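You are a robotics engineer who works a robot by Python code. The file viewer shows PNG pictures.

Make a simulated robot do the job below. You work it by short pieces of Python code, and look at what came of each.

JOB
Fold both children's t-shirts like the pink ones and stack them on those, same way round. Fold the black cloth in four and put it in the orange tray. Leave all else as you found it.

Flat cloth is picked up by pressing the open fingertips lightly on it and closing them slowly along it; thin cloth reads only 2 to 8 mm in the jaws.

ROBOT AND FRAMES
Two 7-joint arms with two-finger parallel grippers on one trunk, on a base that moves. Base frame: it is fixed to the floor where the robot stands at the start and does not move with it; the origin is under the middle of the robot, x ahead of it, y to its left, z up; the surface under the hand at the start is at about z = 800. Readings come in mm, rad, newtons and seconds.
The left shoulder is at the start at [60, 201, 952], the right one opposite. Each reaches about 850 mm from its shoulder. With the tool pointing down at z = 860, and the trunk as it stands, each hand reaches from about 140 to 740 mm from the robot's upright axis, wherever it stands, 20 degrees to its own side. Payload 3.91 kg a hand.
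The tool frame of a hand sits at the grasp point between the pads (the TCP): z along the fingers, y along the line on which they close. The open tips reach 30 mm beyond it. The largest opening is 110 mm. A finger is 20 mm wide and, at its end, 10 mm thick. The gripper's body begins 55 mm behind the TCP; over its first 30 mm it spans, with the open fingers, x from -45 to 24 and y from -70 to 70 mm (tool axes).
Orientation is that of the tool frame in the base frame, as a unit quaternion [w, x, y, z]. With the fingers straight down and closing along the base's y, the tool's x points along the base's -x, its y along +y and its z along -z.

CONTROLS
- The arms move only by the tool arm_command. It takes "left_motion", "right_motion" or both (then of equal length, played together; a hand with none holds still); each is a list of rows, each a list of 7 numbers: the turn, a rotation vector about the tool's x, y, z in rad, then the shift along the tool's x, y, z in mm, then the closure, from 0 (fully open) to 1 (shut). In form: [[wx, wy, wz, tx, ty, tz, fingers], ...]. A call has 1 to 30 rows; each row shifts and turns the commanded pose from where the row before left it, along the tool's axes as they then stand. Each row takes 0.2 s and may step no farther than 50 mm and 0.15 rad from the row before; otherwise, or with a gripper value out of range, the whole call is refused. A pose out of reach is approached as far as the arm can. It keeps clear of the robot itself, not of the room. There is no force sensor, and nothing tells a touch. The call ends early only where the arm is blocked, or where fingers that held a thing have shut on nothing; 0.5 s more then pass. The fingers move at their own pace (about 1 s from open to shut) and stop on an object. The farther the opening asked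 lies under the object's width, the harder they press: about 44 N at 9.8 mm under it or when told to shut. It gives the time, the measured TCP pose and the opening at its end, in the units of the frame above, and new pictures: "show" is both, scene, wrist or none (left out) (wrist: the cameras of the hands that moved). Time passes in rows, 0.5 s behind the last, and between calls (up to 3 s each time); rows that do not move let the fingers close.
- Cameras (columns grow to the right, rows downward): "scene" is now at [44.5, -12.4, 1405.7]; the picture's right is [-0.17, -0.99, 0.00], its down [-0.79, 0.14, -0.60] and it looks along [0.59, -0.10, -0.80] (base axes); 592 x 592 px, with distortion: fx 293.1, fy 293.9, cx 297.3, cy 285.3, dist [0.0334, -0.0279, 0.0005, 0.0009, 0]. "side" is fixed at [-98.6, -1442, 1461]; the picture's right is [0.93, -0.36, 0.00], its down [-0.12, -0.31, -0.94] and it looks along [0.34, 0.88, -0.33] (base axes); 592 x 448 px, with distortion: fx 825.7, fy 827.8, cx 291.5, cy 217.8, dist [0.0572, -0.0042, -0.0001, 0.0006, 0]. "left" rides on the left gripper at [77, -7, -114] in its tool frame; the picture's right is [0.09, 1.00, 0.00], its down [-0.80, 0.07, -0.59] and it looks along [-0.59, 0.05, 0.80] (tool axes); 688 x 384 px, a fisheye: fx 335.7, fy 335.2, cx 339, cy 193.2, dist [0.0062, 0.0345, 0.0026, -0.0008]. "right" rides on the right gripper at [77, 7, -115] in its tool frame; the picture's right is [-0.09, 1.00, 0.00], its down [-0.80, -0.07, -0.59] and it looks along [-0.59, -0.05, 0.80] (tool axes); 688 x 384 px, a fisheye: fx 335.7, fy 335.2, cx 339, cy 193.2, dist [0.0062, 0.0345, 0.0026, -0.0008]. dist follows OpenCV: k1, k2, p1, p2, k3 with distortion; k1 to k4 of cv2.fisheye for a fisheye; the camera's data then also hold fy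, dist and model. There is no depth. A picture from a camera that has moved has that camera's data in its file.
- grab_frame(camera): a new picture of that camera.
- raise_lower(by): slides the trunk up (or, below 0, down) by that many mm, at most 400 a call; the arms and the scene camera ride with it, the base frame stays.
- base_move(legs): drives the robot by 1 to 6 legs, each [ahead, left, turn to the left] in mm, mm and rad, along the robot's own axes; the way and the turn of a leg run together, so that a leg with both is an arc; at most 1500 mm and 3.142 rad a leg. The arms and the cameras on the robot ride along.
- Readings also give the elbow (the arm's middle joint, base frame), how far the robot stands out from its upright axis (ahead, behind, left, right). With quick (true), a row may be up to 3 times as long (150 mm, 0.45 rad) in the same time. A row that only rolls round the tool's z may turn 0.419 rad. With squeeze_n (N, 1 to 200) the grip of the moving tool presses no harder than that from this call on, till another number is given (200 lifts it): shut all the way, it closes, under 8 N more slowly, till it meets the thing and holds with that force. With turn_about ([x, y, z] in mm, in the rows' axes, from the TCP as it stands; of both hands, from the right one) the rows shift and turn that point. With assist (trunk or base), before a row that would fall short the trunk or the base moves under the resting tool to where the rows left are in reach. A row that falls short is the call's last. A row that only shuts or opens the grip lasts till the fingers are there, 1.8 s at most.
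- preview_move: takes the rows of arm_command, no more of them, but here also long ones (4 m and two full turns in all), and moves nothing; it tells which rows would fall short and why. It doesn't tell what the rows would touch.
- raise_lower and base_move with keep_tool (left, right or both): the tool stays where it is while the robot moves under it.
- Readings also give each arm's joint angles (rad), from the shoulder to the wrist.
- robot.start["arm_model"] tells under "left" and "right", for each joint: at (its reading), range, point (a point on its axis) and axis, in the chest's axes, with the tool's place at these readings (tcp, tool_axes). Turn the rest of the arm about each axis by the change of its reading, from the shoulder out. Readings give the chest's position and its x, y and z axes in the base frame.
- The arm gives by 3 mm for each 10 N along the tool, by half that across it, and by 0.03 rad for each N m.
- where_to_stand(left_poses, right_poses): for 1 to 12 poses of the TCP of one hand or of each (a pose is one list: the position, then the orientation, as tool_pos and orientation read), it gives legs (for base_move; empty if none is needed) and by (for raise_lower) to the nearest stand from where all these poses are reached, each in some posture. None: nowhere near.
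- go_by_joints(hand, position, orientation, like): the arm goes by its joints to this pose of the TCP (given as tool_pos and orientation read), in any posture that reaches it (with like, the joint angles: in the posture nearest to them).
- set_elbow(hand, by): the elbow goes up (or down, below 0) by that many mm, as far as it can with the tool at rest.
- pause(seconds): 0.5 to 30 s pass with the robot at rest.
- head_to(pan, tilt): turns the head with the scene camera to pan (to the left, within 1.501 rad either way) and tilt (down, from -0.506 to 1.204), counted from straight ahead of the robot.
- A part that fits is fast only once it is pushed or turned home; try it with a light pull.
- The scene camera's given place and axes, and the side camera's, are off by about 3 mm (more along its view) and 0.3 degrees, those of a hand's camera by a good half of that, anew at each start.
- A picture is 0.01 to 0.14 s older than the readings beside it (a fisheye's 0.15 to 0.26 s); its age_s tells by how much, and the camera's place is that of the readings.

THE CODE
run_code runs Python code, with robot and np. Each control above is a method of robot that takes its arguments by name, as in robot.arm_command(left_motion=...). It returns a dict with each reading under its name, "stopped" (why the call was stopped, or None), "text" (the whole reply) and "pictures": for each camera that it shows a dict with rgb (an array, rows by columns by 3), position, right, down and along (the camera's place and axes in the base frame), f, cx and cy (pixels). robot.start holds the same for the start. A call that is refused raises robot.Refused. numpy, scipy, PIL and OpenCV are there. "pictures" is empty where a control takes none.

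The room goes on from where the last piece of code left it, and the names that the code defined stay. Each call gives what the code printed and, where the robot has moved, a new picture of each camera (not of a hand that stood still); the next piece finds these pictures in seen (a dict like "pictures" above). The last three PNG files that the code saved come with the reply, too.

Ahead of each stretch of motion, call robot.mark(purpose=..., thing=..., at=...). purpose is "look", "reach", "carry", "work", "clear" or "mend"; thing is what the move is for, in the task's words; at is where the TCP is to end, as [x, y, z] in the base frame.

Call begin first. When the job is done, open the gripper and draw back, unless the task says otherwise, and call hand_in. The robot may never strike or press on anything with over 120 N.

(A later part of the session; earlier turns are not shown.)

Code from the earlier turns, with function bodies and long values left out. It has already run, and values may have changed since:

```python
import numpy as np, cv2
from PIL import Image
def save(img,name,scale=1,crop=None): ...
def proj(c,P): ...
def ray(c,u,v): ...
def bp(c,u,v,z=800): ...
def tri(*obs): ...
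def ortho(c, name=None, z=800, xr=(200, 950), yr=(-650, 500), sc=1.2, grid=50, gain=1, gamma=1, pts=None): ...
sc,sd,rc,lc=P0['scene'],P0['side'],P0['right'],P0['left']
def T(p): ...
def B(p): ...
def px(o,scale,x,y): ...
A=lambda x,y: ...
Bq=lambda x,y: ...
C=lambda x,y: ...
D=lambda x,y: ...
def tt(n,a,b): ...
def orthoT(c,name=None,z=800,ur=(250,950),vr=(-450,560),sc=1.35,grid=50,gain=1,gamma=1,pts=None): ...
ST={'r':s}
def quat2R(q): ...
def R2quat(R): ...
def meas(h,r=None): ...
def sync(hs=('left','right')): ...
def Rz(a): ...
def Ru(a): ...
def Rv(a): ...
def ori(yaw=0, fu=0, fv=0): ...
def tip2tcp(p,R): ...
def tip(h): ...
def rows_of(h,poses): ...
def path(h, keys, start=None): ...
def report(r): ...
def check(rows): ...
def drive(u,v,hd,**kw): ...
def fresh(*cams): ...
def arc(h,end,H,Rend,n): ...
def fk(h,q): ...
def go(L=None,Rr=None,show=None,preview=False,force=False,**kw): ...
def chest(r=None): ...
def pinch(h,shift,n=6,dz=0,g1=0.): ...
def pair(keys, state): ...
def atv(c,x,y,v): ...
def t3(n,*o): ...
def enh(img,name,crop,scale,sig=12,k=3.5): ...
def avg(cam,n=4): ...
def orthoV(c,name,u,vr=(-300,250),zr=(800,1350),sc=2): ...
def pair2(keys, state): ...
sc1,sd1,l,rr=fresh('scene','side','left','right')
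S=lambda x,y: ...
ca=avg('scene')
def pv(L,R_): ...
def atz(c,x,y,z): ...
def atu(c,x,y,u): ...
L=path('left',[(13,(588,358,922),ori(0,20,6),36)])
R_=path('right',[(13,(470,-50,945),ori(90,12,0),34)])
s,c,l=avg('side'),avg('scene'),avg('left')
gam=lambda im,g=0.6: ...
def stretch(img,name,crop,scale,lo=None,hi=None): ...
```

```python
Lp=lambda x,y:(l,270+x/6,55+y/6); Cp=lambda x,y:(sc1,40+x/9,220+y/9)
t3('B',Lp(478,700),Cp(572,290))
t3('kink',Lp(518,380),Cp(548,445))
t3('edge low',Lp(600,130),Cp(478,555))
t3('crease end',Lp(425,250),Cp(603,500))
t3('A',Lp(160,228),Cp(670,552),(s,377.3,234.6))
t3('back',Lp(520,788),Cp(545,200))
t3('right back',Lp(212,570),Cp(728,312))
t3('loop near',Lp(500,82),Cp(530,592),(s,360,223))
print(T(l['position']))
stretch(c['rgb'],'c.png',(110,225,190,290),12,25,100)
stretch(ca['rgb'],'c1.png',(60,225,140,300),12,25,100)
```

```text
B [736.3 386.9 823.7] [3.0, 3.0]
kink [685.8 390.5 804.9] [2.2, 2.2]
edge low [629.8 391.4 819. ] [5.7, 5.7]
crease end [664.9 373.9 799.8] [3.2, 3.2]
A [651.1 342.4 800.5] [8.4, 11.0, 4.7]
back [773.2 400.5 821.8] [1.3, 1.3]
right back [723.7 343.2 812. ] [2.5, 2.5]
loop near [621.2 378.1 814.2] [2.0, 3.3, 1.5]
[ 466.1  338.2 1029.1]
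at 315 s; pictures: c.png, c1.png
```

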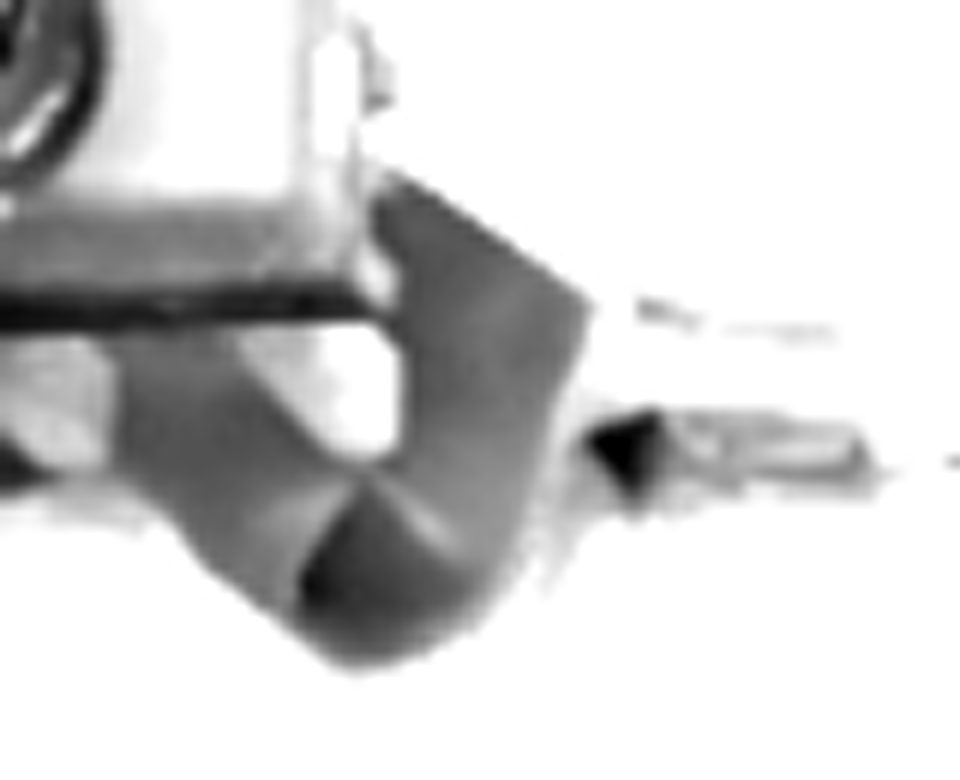

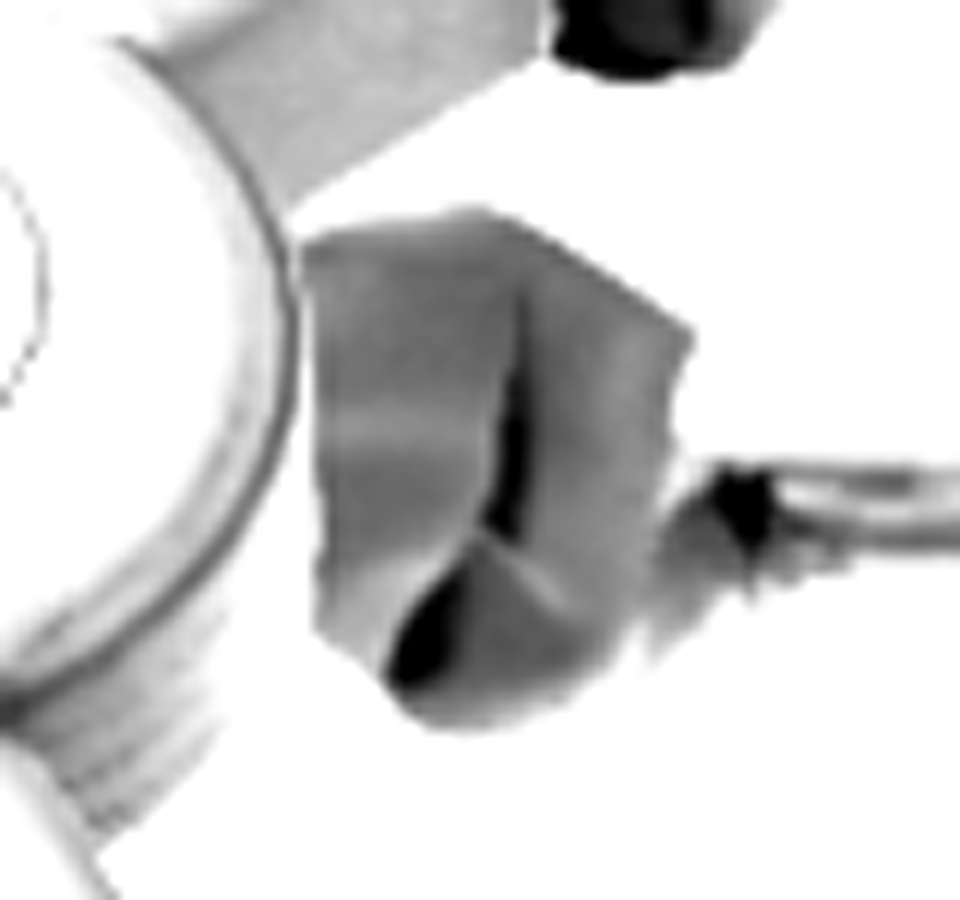

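```python
save(gam(sd1['rgb']),'s0.png',14,(352,185,432,245))
save(gam(sd['rgb']),'s1.png',14,(352,185,432,245))
def proj(cam,P):
    P=B(np.array(P,float))-cam['position'];x=np.array([P@cam['right'],P@cam['down'],P@cam['along']])
    if cam.get('model')=='fisheye' or len(cam['dist'])==4:
        K=np.array([[cam['f'],0,cam['cx']],[0,cam['fy'],cam['cy']],[0,0,1.]])
        return cv2.fisheye.projectPoints(x.reshape(1,1,3),np.zeros(3),np.zeros(3),K,np.array(cam['dist'],float))[0].ravel()
    K=np.array([[cam['f'],0,cam['cx']],[0,cam['fy'],cam['cy']],[0,0,1.]])
    return cv2.projectPoints(x.reshape(1,1,3),np.zeros(3),np.zeros(3),K,np.array(cam['dist'],float))[0].ravel()
for n,q in dict(B=Lp(478,700),kink=Lp(518,380),back=Lp(520,788)).items():
    for z in (815,830,845,860,875):
        p=T(bp(*q,z));print(n,p,'side',((proj(sd1,p)-[352,185])*14).round(),'scene',((proj(ca,p)-[60,225])*12).round())
```

```text
B [752.7 390.5 815. ] side [884. 476.] scene [530. 290.]
B [732.7 386.9 830. ] side [775. 401.] scene [492. 306.]
B [712.6 383.2 845. ] side [664. 326.] scene [452. 324.]
B [692.5 379.5 860. ] side [553. 251.] scene [410. 342.]
B [672.4 375.9 875. ] side [440. 174.] scene [364. 362.]
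kink [673.  387.8 815. ] side [417. 495.] scene [464. 557.]
kink [658.5 384.3 830. ] side [338. 419.] scene [428. 563.]
kink [644.  380.8 845. ] side [258. 342.] scene [389. 568.]
kink [629.5 377.4 860. ] side [178. 265.] scene [347. 575.]
kink [615.  373.9 875. ] side [ 97. 187.] scene [304. 581.]
back [781.1 401.8 815. ] side [1034.  449.] scene [505. 208.]
back [759.  397.4 830. ] side [916. 377.] scene [468. 227.]
back [737.  392.9 845. ] side [797. 304.] scene [430. 248.]
back [714.9 388.4 860. ] side [676. 230.] scene [390. 270.]
back [692.8 384.  875. ] side [553. 156.] scene [346. 294.]
at 315 s; pictures: s0.png, s1.png
```

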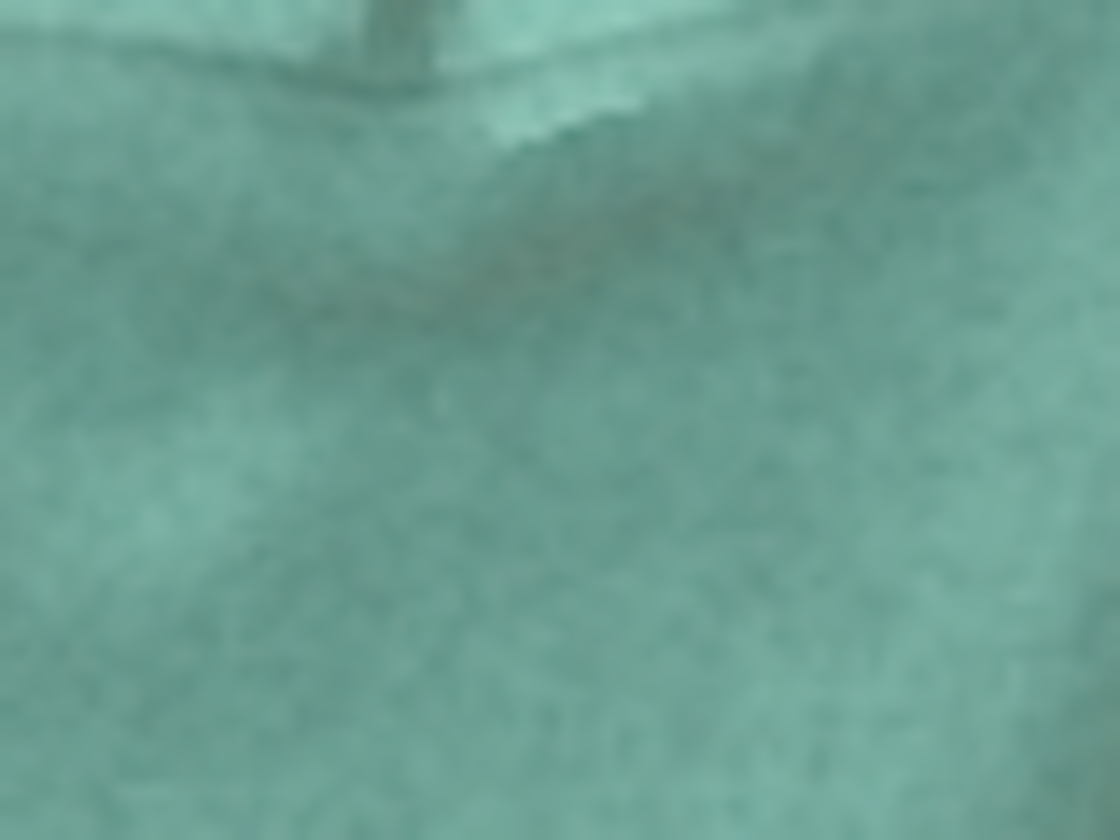

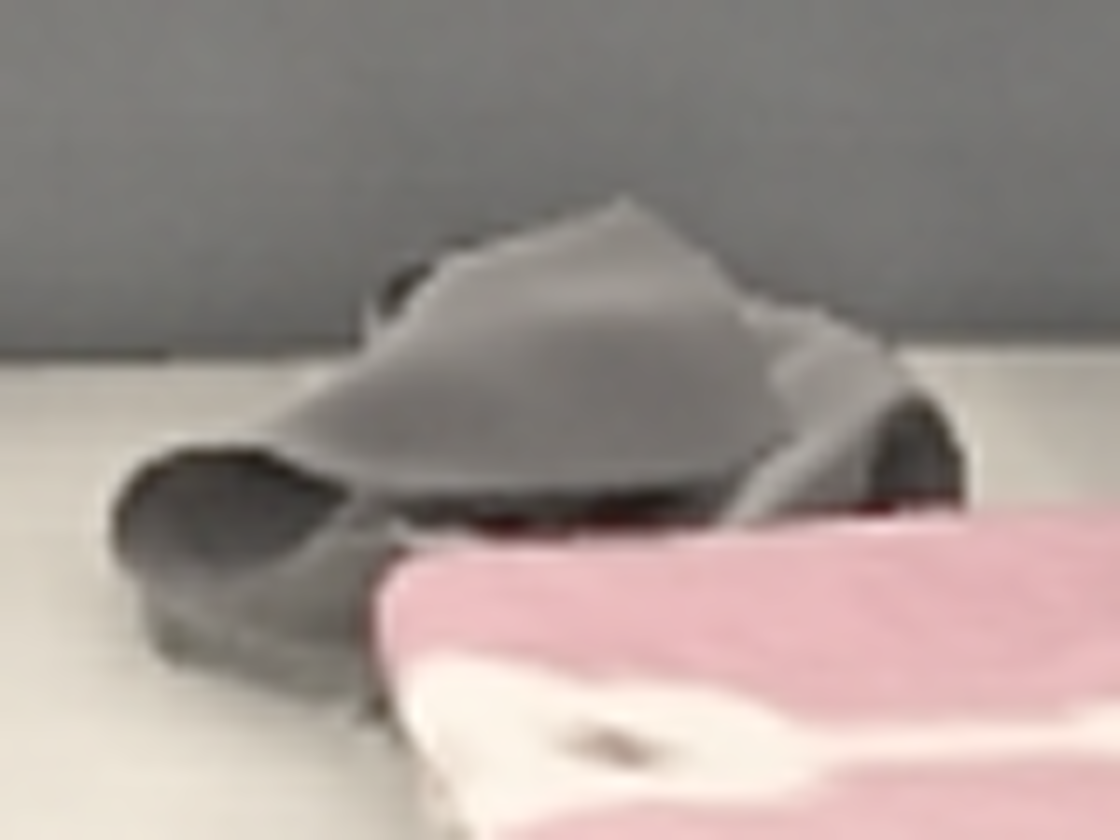

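```python
for n,q,zs in (('A',Lp(160,228),(801,806)),('loop R',Lp(55,385),(805,815,825)),('loop top',Lp(110,425),(815,825)),('joint',Lp(205,325),(805,815)),('bowl near',Lp(330,150),(805,812)),('bowl back',Lp(212,570),(805,815,825)),
               ('pink low corner',(l,284,106),(805,812)),('pink top corner',(l,277,119),(820,828)),('purple corner',(l,281,137),(845,855))):
    print(n,[T(bp(*q,z)) for z in zs])
orthoT(l,'ol.png',z=812,ur=(590,800),vr=(240,520),sc=4,grid=20,gamma=.6)
orthoT(c,'oc.png',z=812,ur=(590,800),vr=(240,520),sc=4,grid=20,gamma=.6)
```

```text
A [array([655.6, 334.9, 801. ]), array([651.5, 335. , 806. ])]
loop R [array([683.5, 318.6, 805. ]), array([673.8, 319.4, 815. ]), array([664.1, 320.3, 825. ])]
loop top [array([682.4, 327.3, 815. ]), array([672.3, 327.8, 825. ])]
joint [array([671.3, 341.5, 805. ]), array([662.2, 341.4, 815. ])]
bowl near [array([638.1, 358.4, 805. ]), array([632.7, 357.8, 812. ])]
bowl back [array([728., 343., 805.]), array([716.3, 342.8, 815. ]), array([704.6, 342.6, 825. ])]
pink low corner [array([667.2, 323.6, 805. ]), array([660.9, 324.1, 812. ])]
pink top corner [array([668.7, 318. , 820. ]), array([660.9, 318.8, 828. ])]
purple corner [array([664.7, 322.5, 845. ]), array([653.9, 323.4, 855. ])]
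Traceback (most recent call last):
  File "code4", line 30, in orthoT
    return ortho(c2,name,z,ur,vr,sc,grid,gain,gamma,pts)
  File "code2", line 42, in ortho
    uv=proj(c,np.stack([X,Y,np.full_like(X,z)],-1)).astype(np.float32)
       ~~~~^^^^^^^^^^^^^^^^^^^^^^^^^^^^^^^^^^^^^^^^
  File "code106", line 4, in proj
    P=B(np.array(P,float))-cam['position'];x=np.array([P@cam['right'],P@cam['down'],P@cam['along']])
      ~^^^^^^^^^^^^^^^^^^^
  File "code4", line 6, in B
    def B(p): return RT@np.asarray(p,float)
                     ~~^~~~~~~~~~~~~~~~~~~~
ValueError: matmul: Input operand 1 has a mismatch in its core dimension 0, with gufunc signature (n?,k),(k,m?)->(n?,m?) (size 1120 is different from 3)
at 315 s; pictures: none, as the robot has not moved
```

```python
projT=proj
def proj(c,P):
    P=np.asarray(P,float)-np.asarray(c['position']);x=P@np.asarray(c['right']);y=P@np.asarray(c['down']);z=P@np.asarray(c['along']);d=c['dist']
    if len(d)==4:
        r=np.hypot(x,y);t=np.arctan2(r,z);td=t*(1+d[0]*t**2+d[1]*t**4+d[2]*t**6+d[3]*t**8);k=td/np.maximum(r,1e-9);a,b=x*k,y*k
    else:
        z=np.maximum(z,1e-6);a0,b0=x/z,y/z;r2=a0**2+b0**2;k=1+d[0]*r2+d[1]*r2**2+d[4]*r2**3
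        a=a0*k+2*d[2]*a0*b0+d[3]*(r2+2*a0**2);b=b0*k+d[2]*(r2+2*b0**2)+2*d[3]*a0*b0
        a=np.where(r2>3,1e3,a)
    return np.stack([c['f']*a+c['cx'],c['fy']*b+c['cy']],-1)
print(proj(l,bp(l,300,100,810)),proj(c,bp(c,100,300,810)))
orthoT(l,'ol.png',z=812,ur=(590,800),vr=(240,520),sc=4,grid=20,gamma=.6)
orthoT(c,'oc.png',z=812,ur=(590,800),vr=(240,520),sc=4,grid=20,gamma=.6)
```

```text
[299.99423764  99.97794122] [ 99.99081064 299.9889092 ]
at 315 s; pictures: ol.png, oc.png
```

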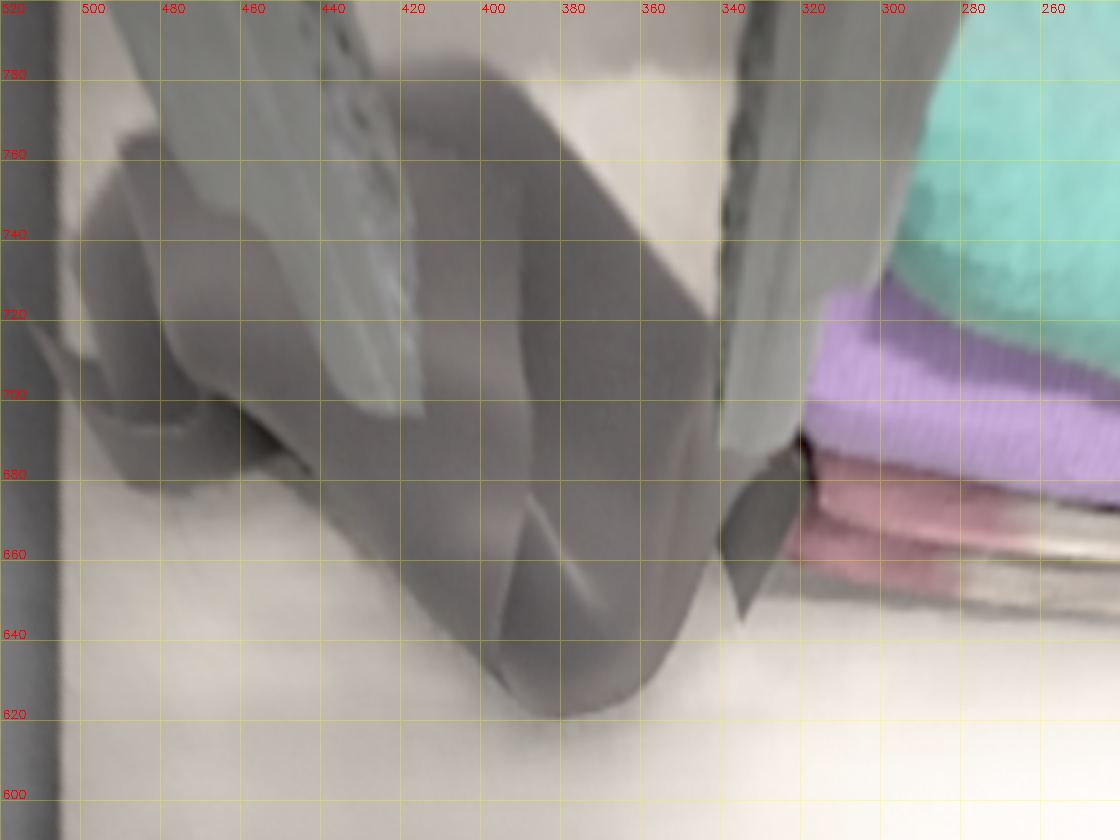

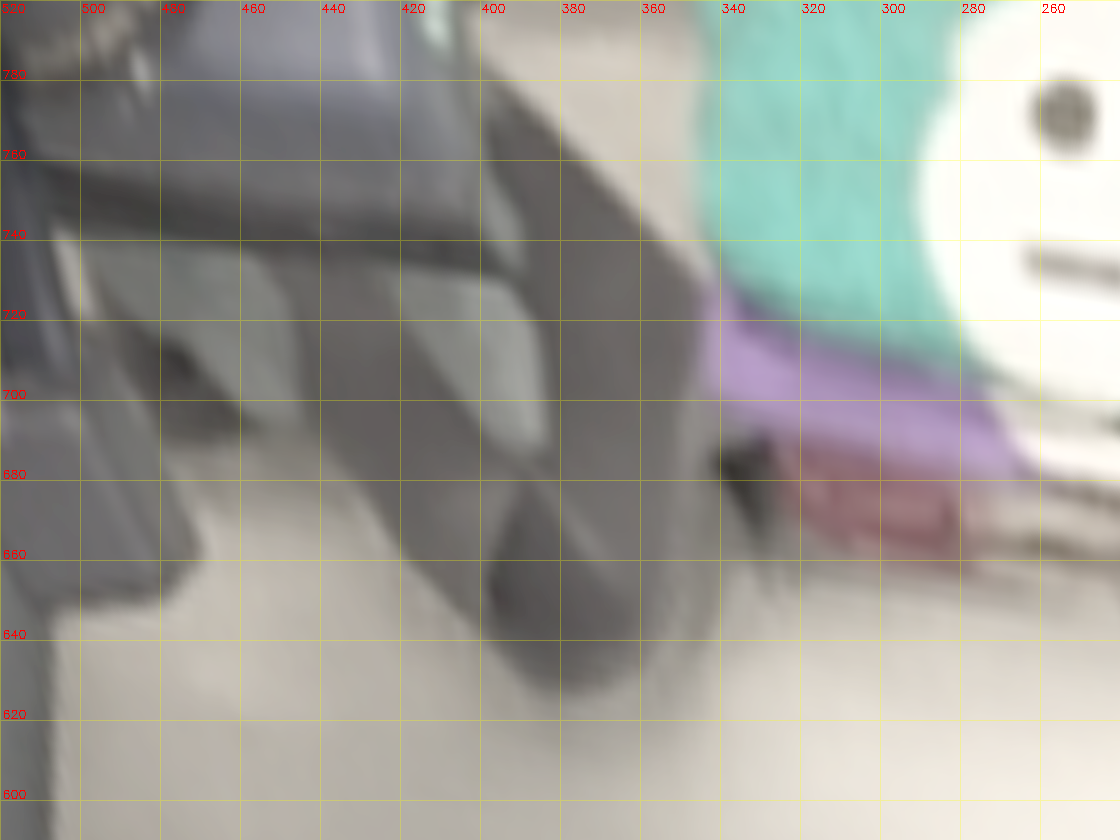

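```python
robot.mark(purpose="reach",thing="black cloth",at=B([668,345,830]).tolist())
L=path('left',[(11,(660,346,872),ori(90,4,-8),44),(3,(667,343,838),None,44)])
go(L);print(ST['r']['stands out'])
l2=avg('left');save(gam(l2['rgb']),'l.png',3,(150,0,560,260))
orthoT(l2,'ol.png',z=812,ur=(590,800),vr=(280,520),sc=4,grid=20,gamma=.6)
```

```text
left tip [666.7 343.  837.1] err [-0.4 -0.1 -0.9] ang 0.004 w 45.2 elbow [ 366.9  303.4 1185. ] q [-0.239, 0.827, -0.639, 1.154, 0.284, 1.164, 1.265]
right tip [470.1 -50.8 945. ] err [ 0.  -0.8 -0. ] ang 0.004 w 32.4 elbow [ 181.7 -234.6 1263. ] q [-0.026, 0.171, 0.483, 1.906, -0.546, 1.121, -0.859]
base [64.7 78. ] 0.0 chest z 949.7 t 318.3
[650.0, 290.0, 350.0, 390.0]
at 318 s; pictures: scene, left, side, l.png, ol.png
```

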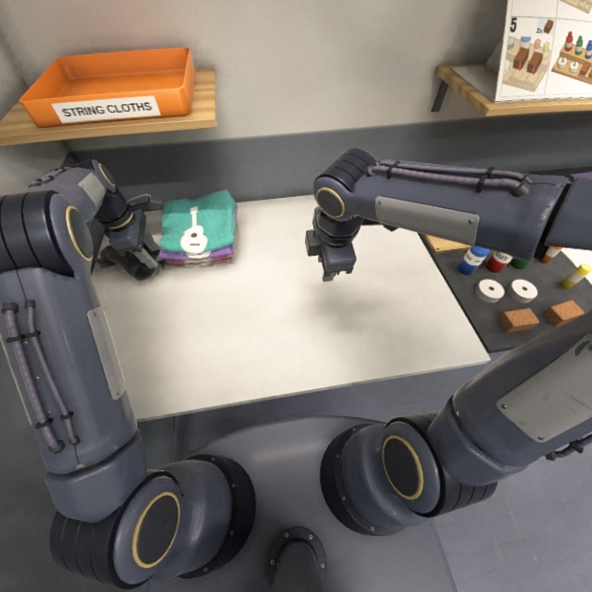

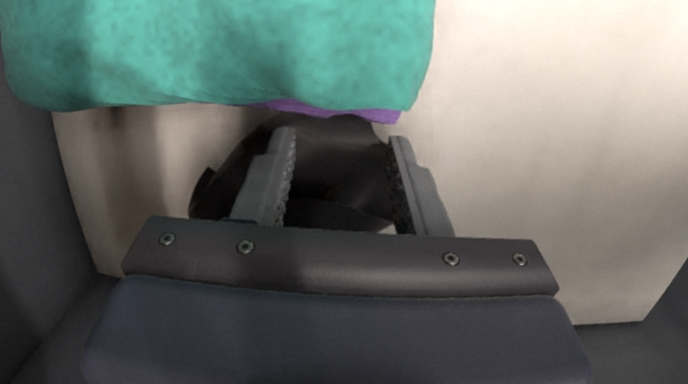

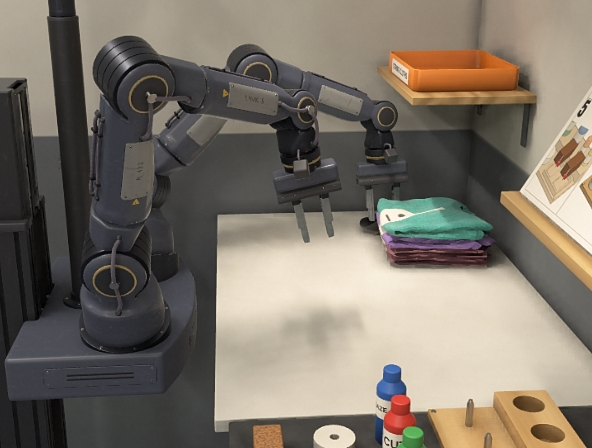

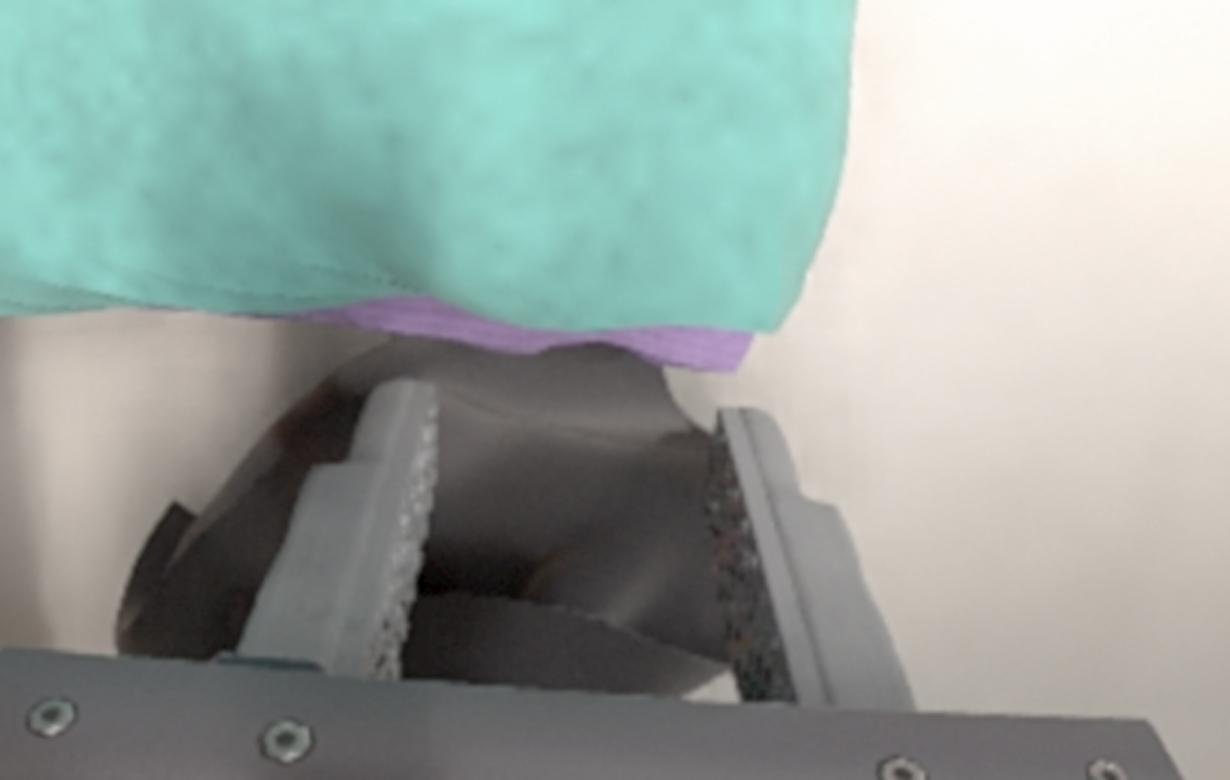

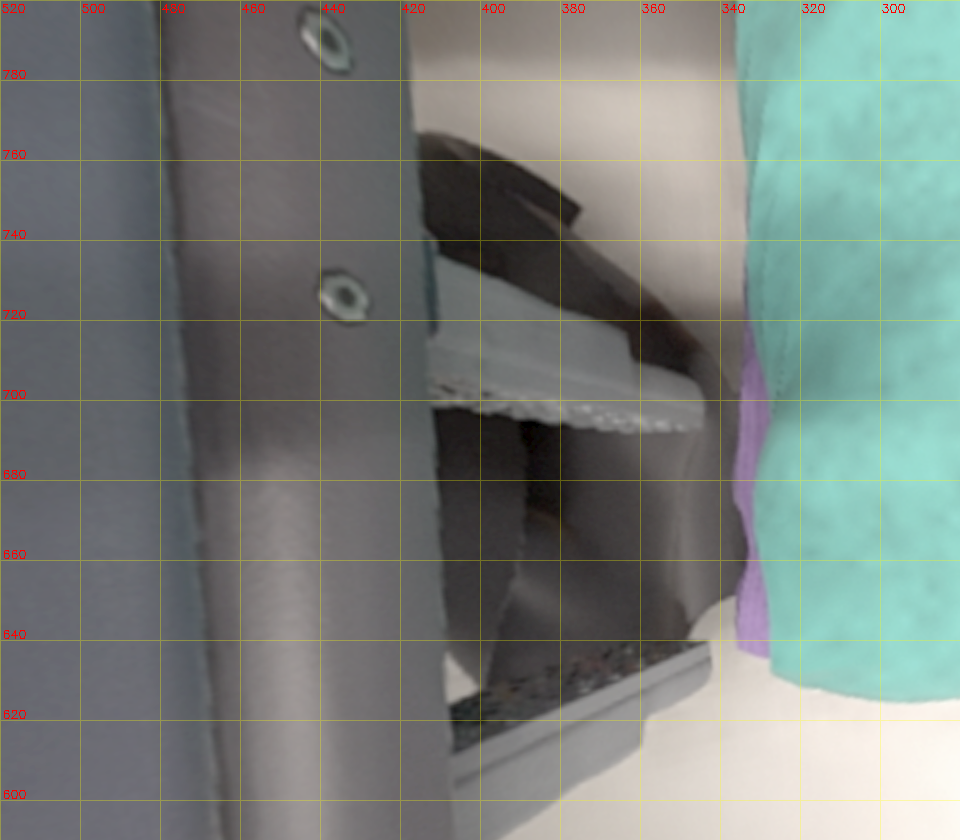

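```python
L=path('left',[(4,(665,343,801),None,44)])
go(L)
r=go(pinch('left',[0,0,0],n=7,dz=-1))
l2=avg('left');save(gam(l2['rgb']),'l.png',3,(150,0,560,260))
```

```text
left tip [665.6 342.3 803.9] err [ 0.7 -0.8  3. ] ang 0.006 w 44.0 elbow [ 378.2  300.4 1174. ] q [-0.227, 0.876, -0.648, 1.189, 0.323, 1.094, 1.23]
right tip [469.9 -51.1 944.8] err [-0.2 -1.1 -0.2] ang 0.004 w 32.4 elbow [ 182.6 -234.4 1264. ] q [-0.024, 0.175, 0.482, 1.908, -0.548, 1.117, -0.857]
base [64.7 78. ] 0.0 chest z 950.6 t 319.7
left tip [665.3 342.6 803. ] err [ 0.2 -0.4  3. ] ang 0.003 w 2.4 elbow [ 377.   301.1 1175. ] q [-0.225, 0.873, -0.646, 1.197, 0.326, 1.082, 1.225]
right tip [470.  -51.  945.1] err [-0.1 -1.   0.1] ang 0.004 w 32.4 elbow [ 182.6 -234.4 1264. ] q [-0.024, 0.175, 0.482, 1.906, -0.548, 1.119, -0.859]
base [64.7 78. ] 0.0 chest z 950.5 t 328.1
at 328 s; pictures: scene, left, side, l.png
```

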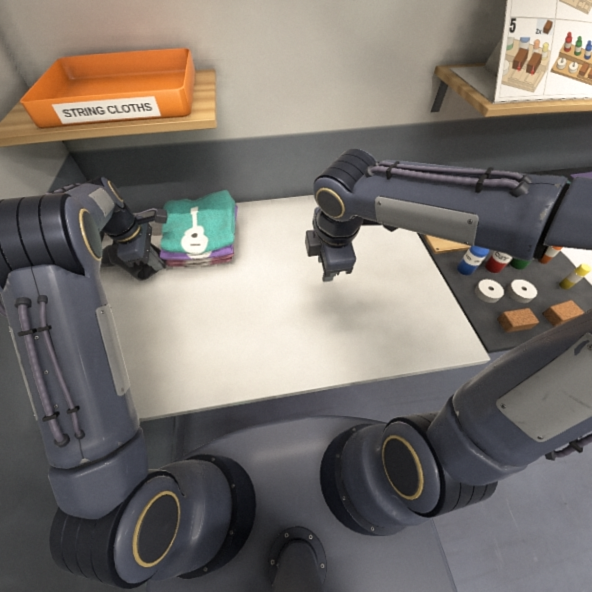

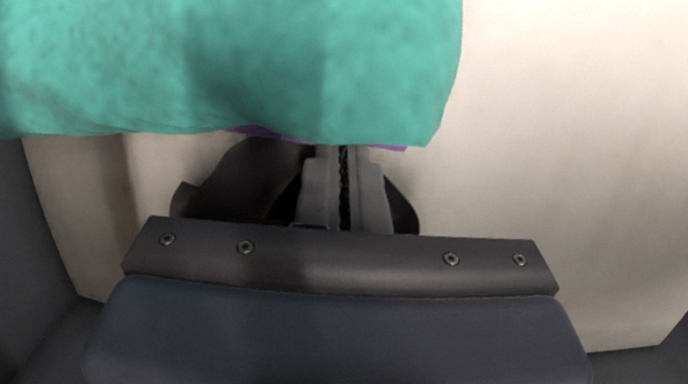

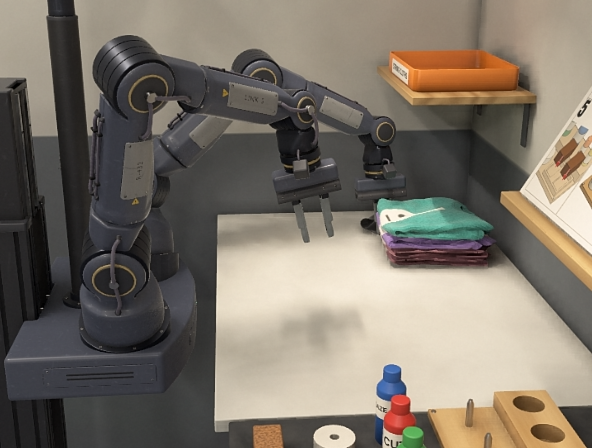

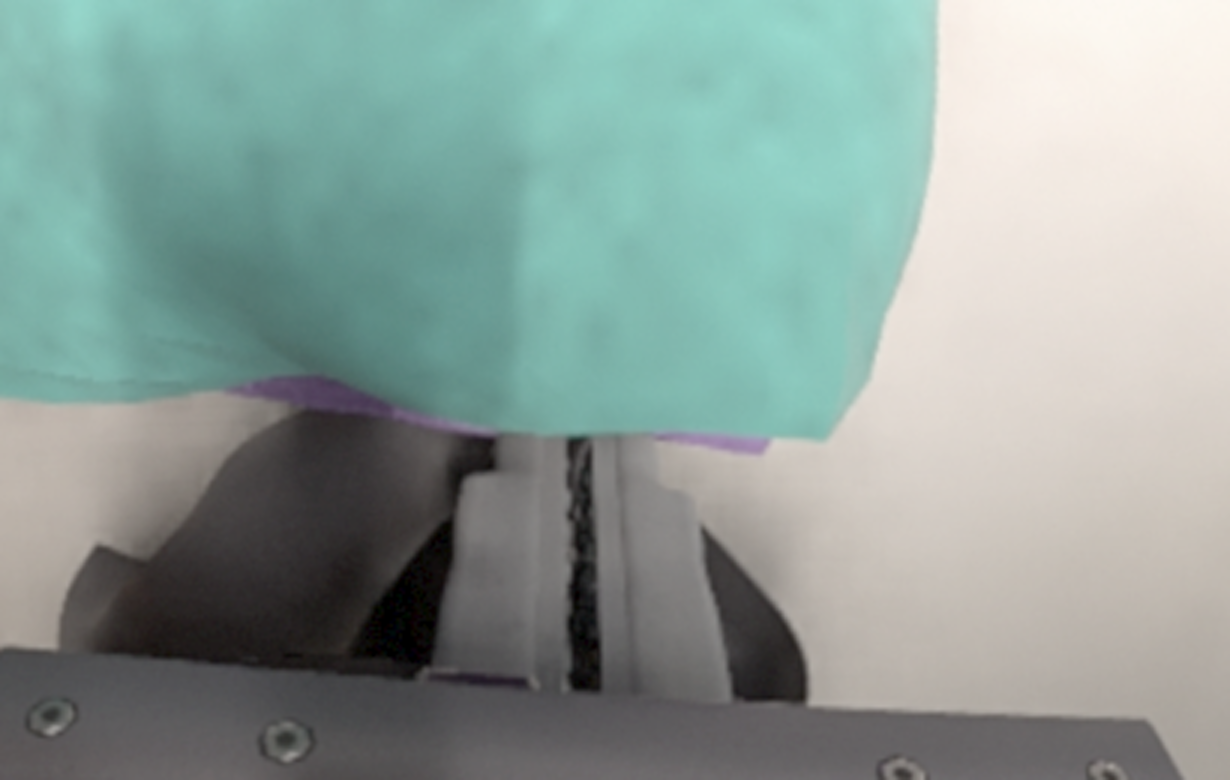

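```python
robot.mark(purpose="carry",thing="black cloth",at=B([480,250,1130]).tolist())
L=path('left',[(3,(652,352,826),None,0),(6,(565,345,905),ori(80,4,-4),0)])
go(L);print(ST['r']['stands out'])
```

```text
left tip [564.4 343.6 903.9] err [-0.5 -1.5 -1.1] ang 0.005 w 2.4 elbow [ 262.8  310.6 1258. ] q [-0.51, 0.485, -0.757, 1.532, 0.066, 1.124, 1.196]
right tip [470.1 -50.9 945. ] err [ 0.  -0.8 -0. ] ang 0.003 w 32.4 elbow [ 182.6 -234.4 1264. ] q [-0.024, 0.175, 0.482, 1.906, -0.548, 1.119, -0.859]
base [64.7 78. ] 0.0 chest z 950.4 t 330.4
[550.0, 290.0, 330.0, 390.0]
at 330 s; pictures: scene, left, side
```

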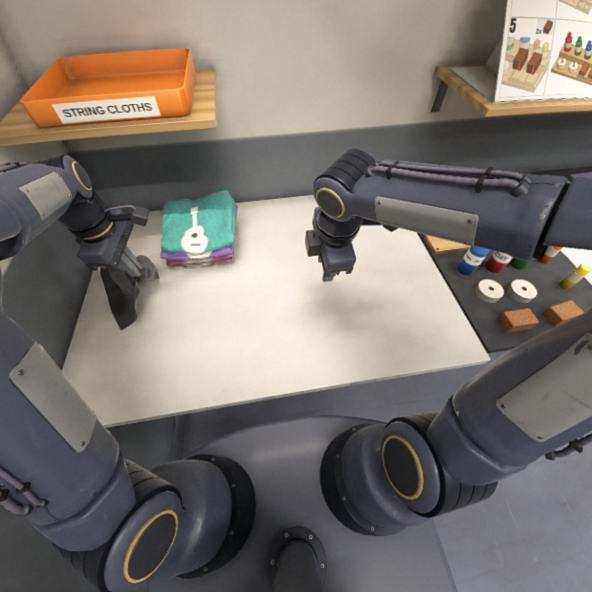

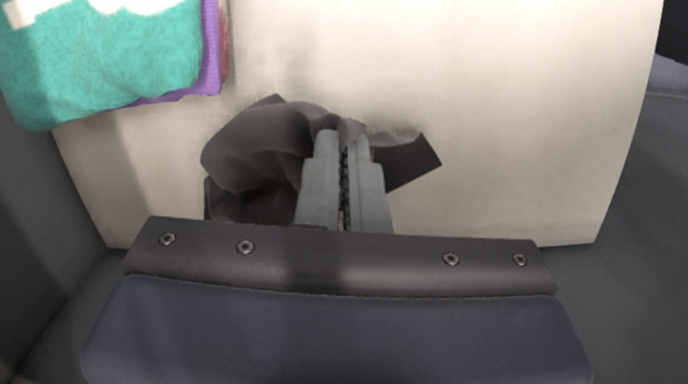

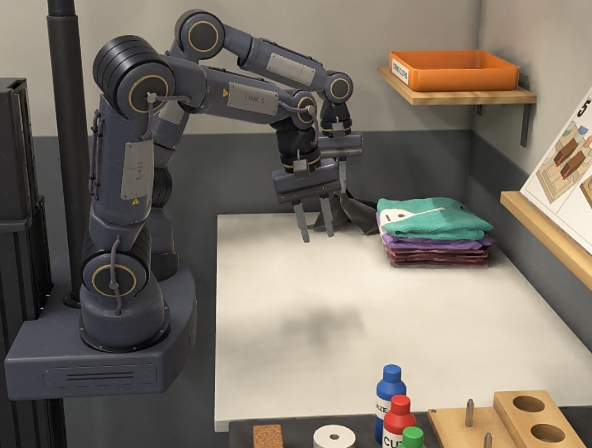

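```python
L=path('left',[(6,(520,305,1040),ori(55,12,0),0),(7,(510,190,1160),ori(20,22,0),0)])
go(L);print(ST['r']['stands out'])
robot.grab_frame(camera='side')
s,c,l,r_=fresh('side','scene','left','right')
save(gam(s['rgb']),'s.png',4,(240,60,440,290))
```

```text
left tip [ 509.6  188.1 1158.6] err [-0.3 -2.  -1.3] ang 0.005 w 2.4 elbow [ 162.1  334.4 1282. ] q [-1.04, 0.22, -0.482, 1.25, -0.393, 1.546, 0.84]
right tip [470.1 -51.  944.9] err [-0.  -1.  -0.1] ang 0.004 w 32.4 elbow [ 182.6 -234.4 1264. ] q [-0.024, 0.175, 0.482, 1.906, -0.548, 1.119, -0.859]
base [64.7 78. ] 0.0 chest z 950.4 t 333.7
[460.0, 290.0, 330.0, 390.0]
at 335 s; pictures: scene, left, side, s.png
```

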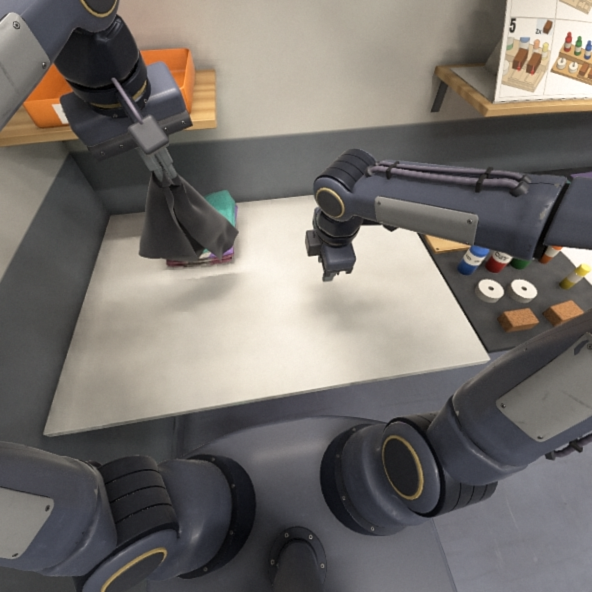

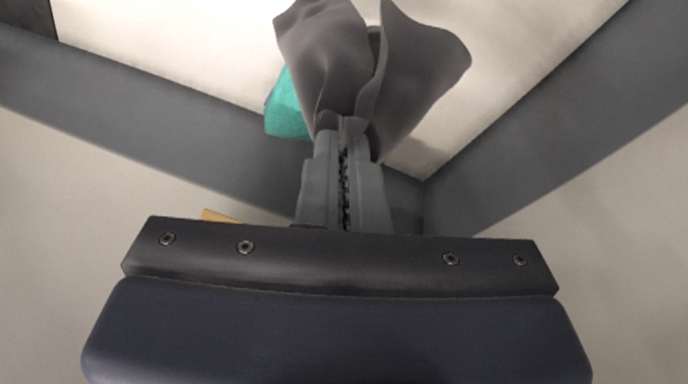

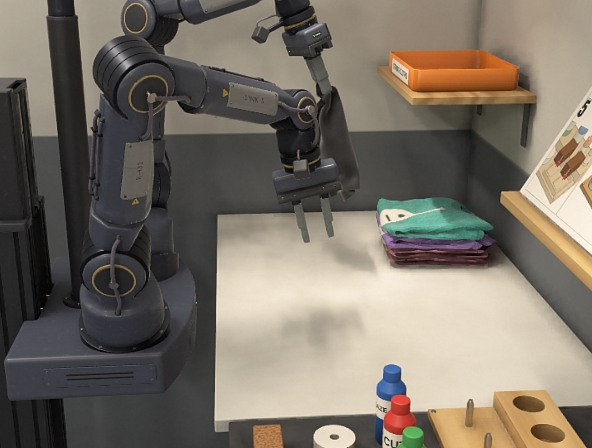

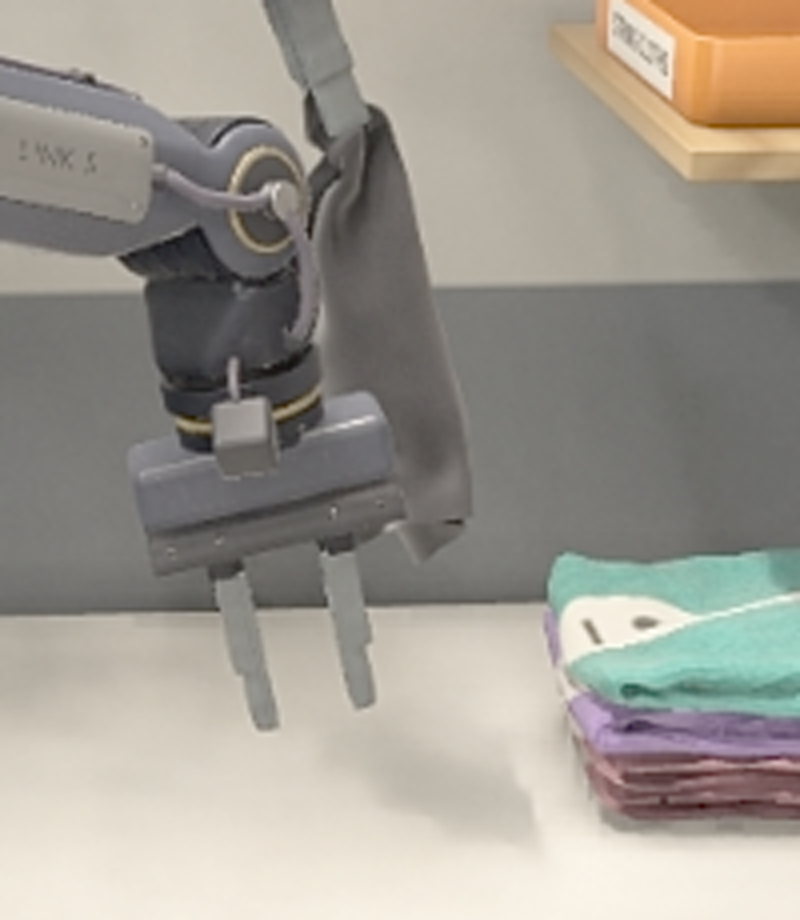

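```python
s,c,l=avg('side'),avg('scene'),avg('left')
stretch(c['rgb'],'c.png',(125,155,255,275),8,35,130)
stretch(l['rgb'],'l.png',(260,0,485,175),5,45,150)
```

```text
at 337 s; pictures: c.png, l.png
```

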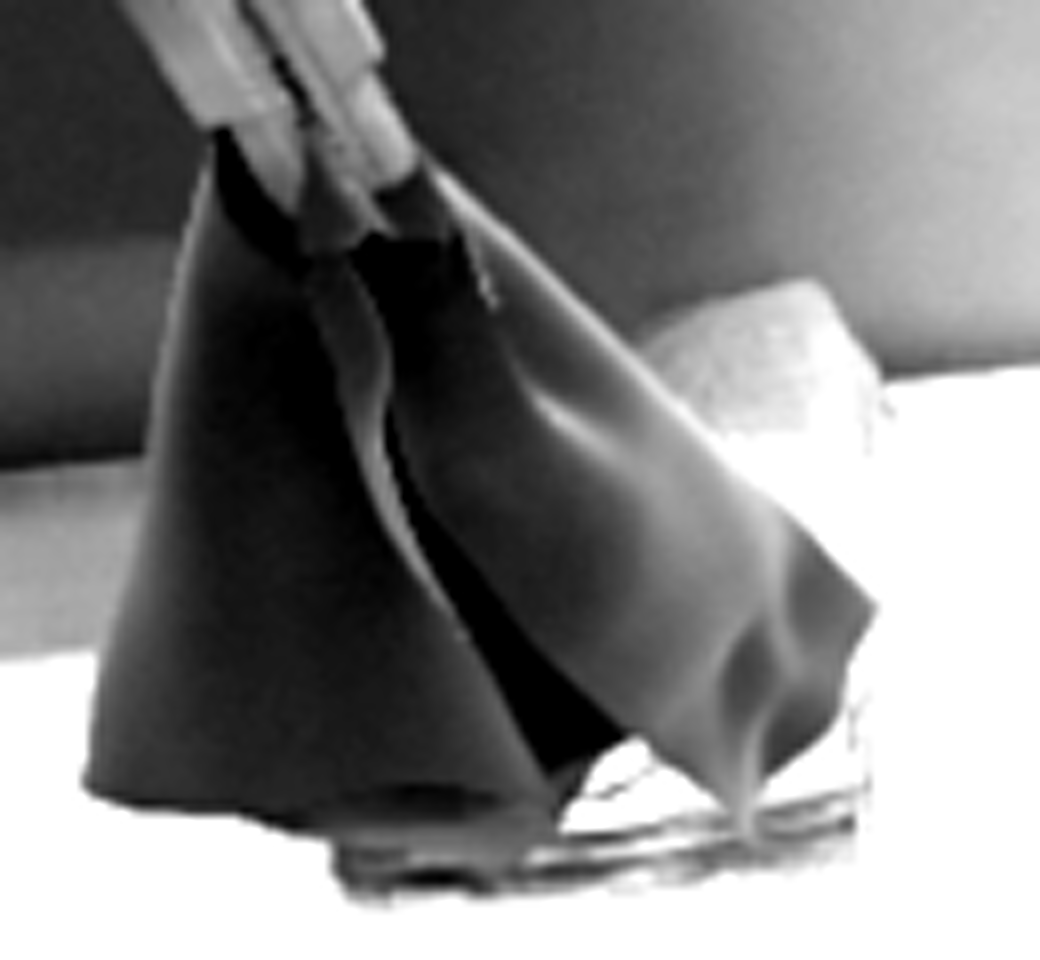

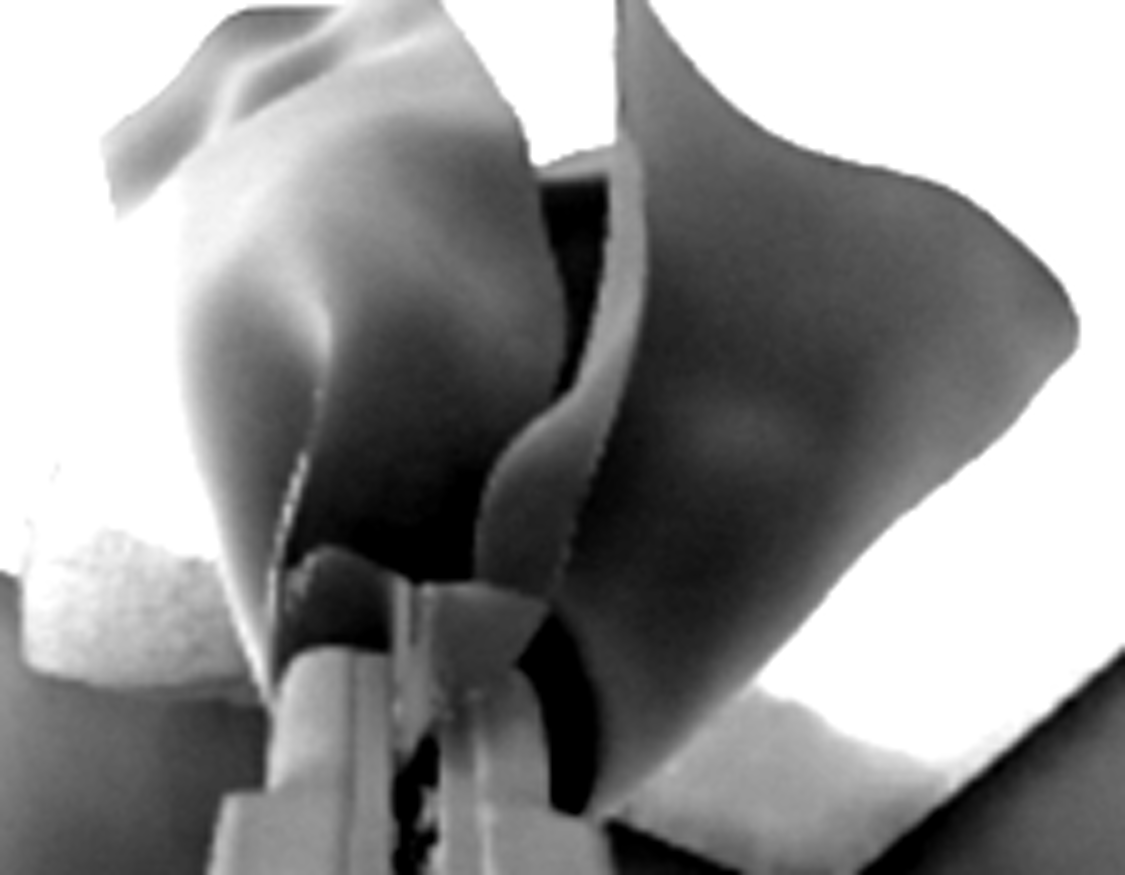

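```python
robot.mark(purpose="carry",thing="black cloth",at=B([565,115,850]).tolist())
L=path('left',[(10,(405,-35,1068),Rz(45)@ori(0,4,0),0),(4,(435,-8,1005),Rz(45)@ori(0,-2,0),0),(5,(503,55,905),Rz(45)@ori(0,-12,0),0),(6,(568,115,820),Rz(45)@ori(0,-22,0),0)])
R_=path('right',[(9,(440,-240,950),ori(90,6,0),34),(16,None,None,None)])
go(L,R_,preview=True)
```

```text
left 25 rows; max (47.0, 0.054)
right 25 rows; max (29.8, 0.012)
every row is in reach
at 337 s; pictures: scene, side
```

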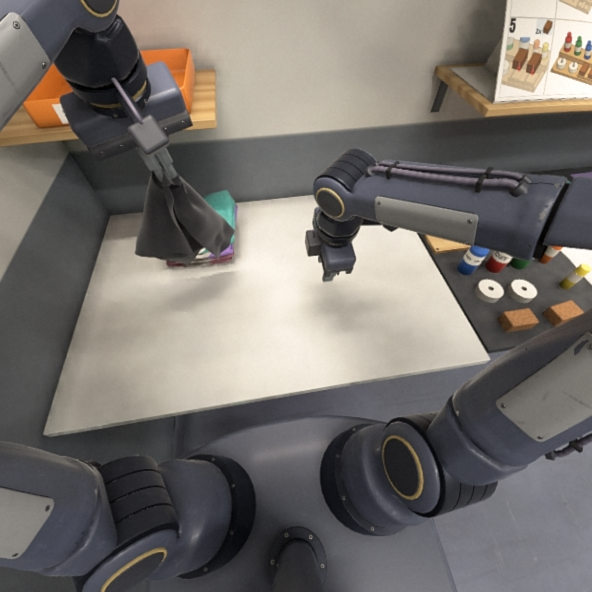

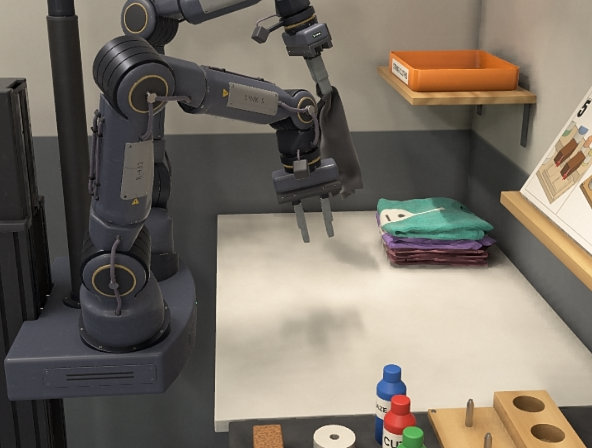

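```python
L=path('left',[(11,(388,-60,1068),Rz(45)@ori(0,4,0),0),(4,(417,-32,1005),Rz(45)@ori(0,-2,0),0),(5,(482,30,905),Rz(45)@ori(0,-10,0),0),(6,(545,90,820),Rz(45)@ori(0,-18,0),0)])
R_=path('right',[(9,(450,-260,950),ori(90,6,0),34),(17,None,None,None)])
go(L,R_)
s,c,l=avg('side'),avg('scene'),avg('left')
save(gam(s['rgb']),'s.png',5,(215,220,405,350))
orthoT(c,'oc.png',z=805,ur=(280,660),vr=(-200,220),sc=2.4,grid=50,gamma=.6)
```

```text
left tip [545.5  89.6 819.2] err [ 0.4 -0.7 -0.7] ang 0.009 w 2.4 elbow [ 341.6  229.4 1205. ] q [-0.557, 0.857, -0.363, 1.395, 0.223, 1.182, 0.988]
right tip [ 450.9 -260.   950.1] err [1.  0.  0.1] ang 0.002 w 32.4 elbow [ 124.3 -237.8 1268. ] q [0.333, 0.002, 0.176, 1.799, -0.353, 1.197, -1.642]
base [64.7 78. ] 0.0 chest z 950.3 t 342.9
at 343 s; pictures: scene, right, left, side, s.png, oc.png
```

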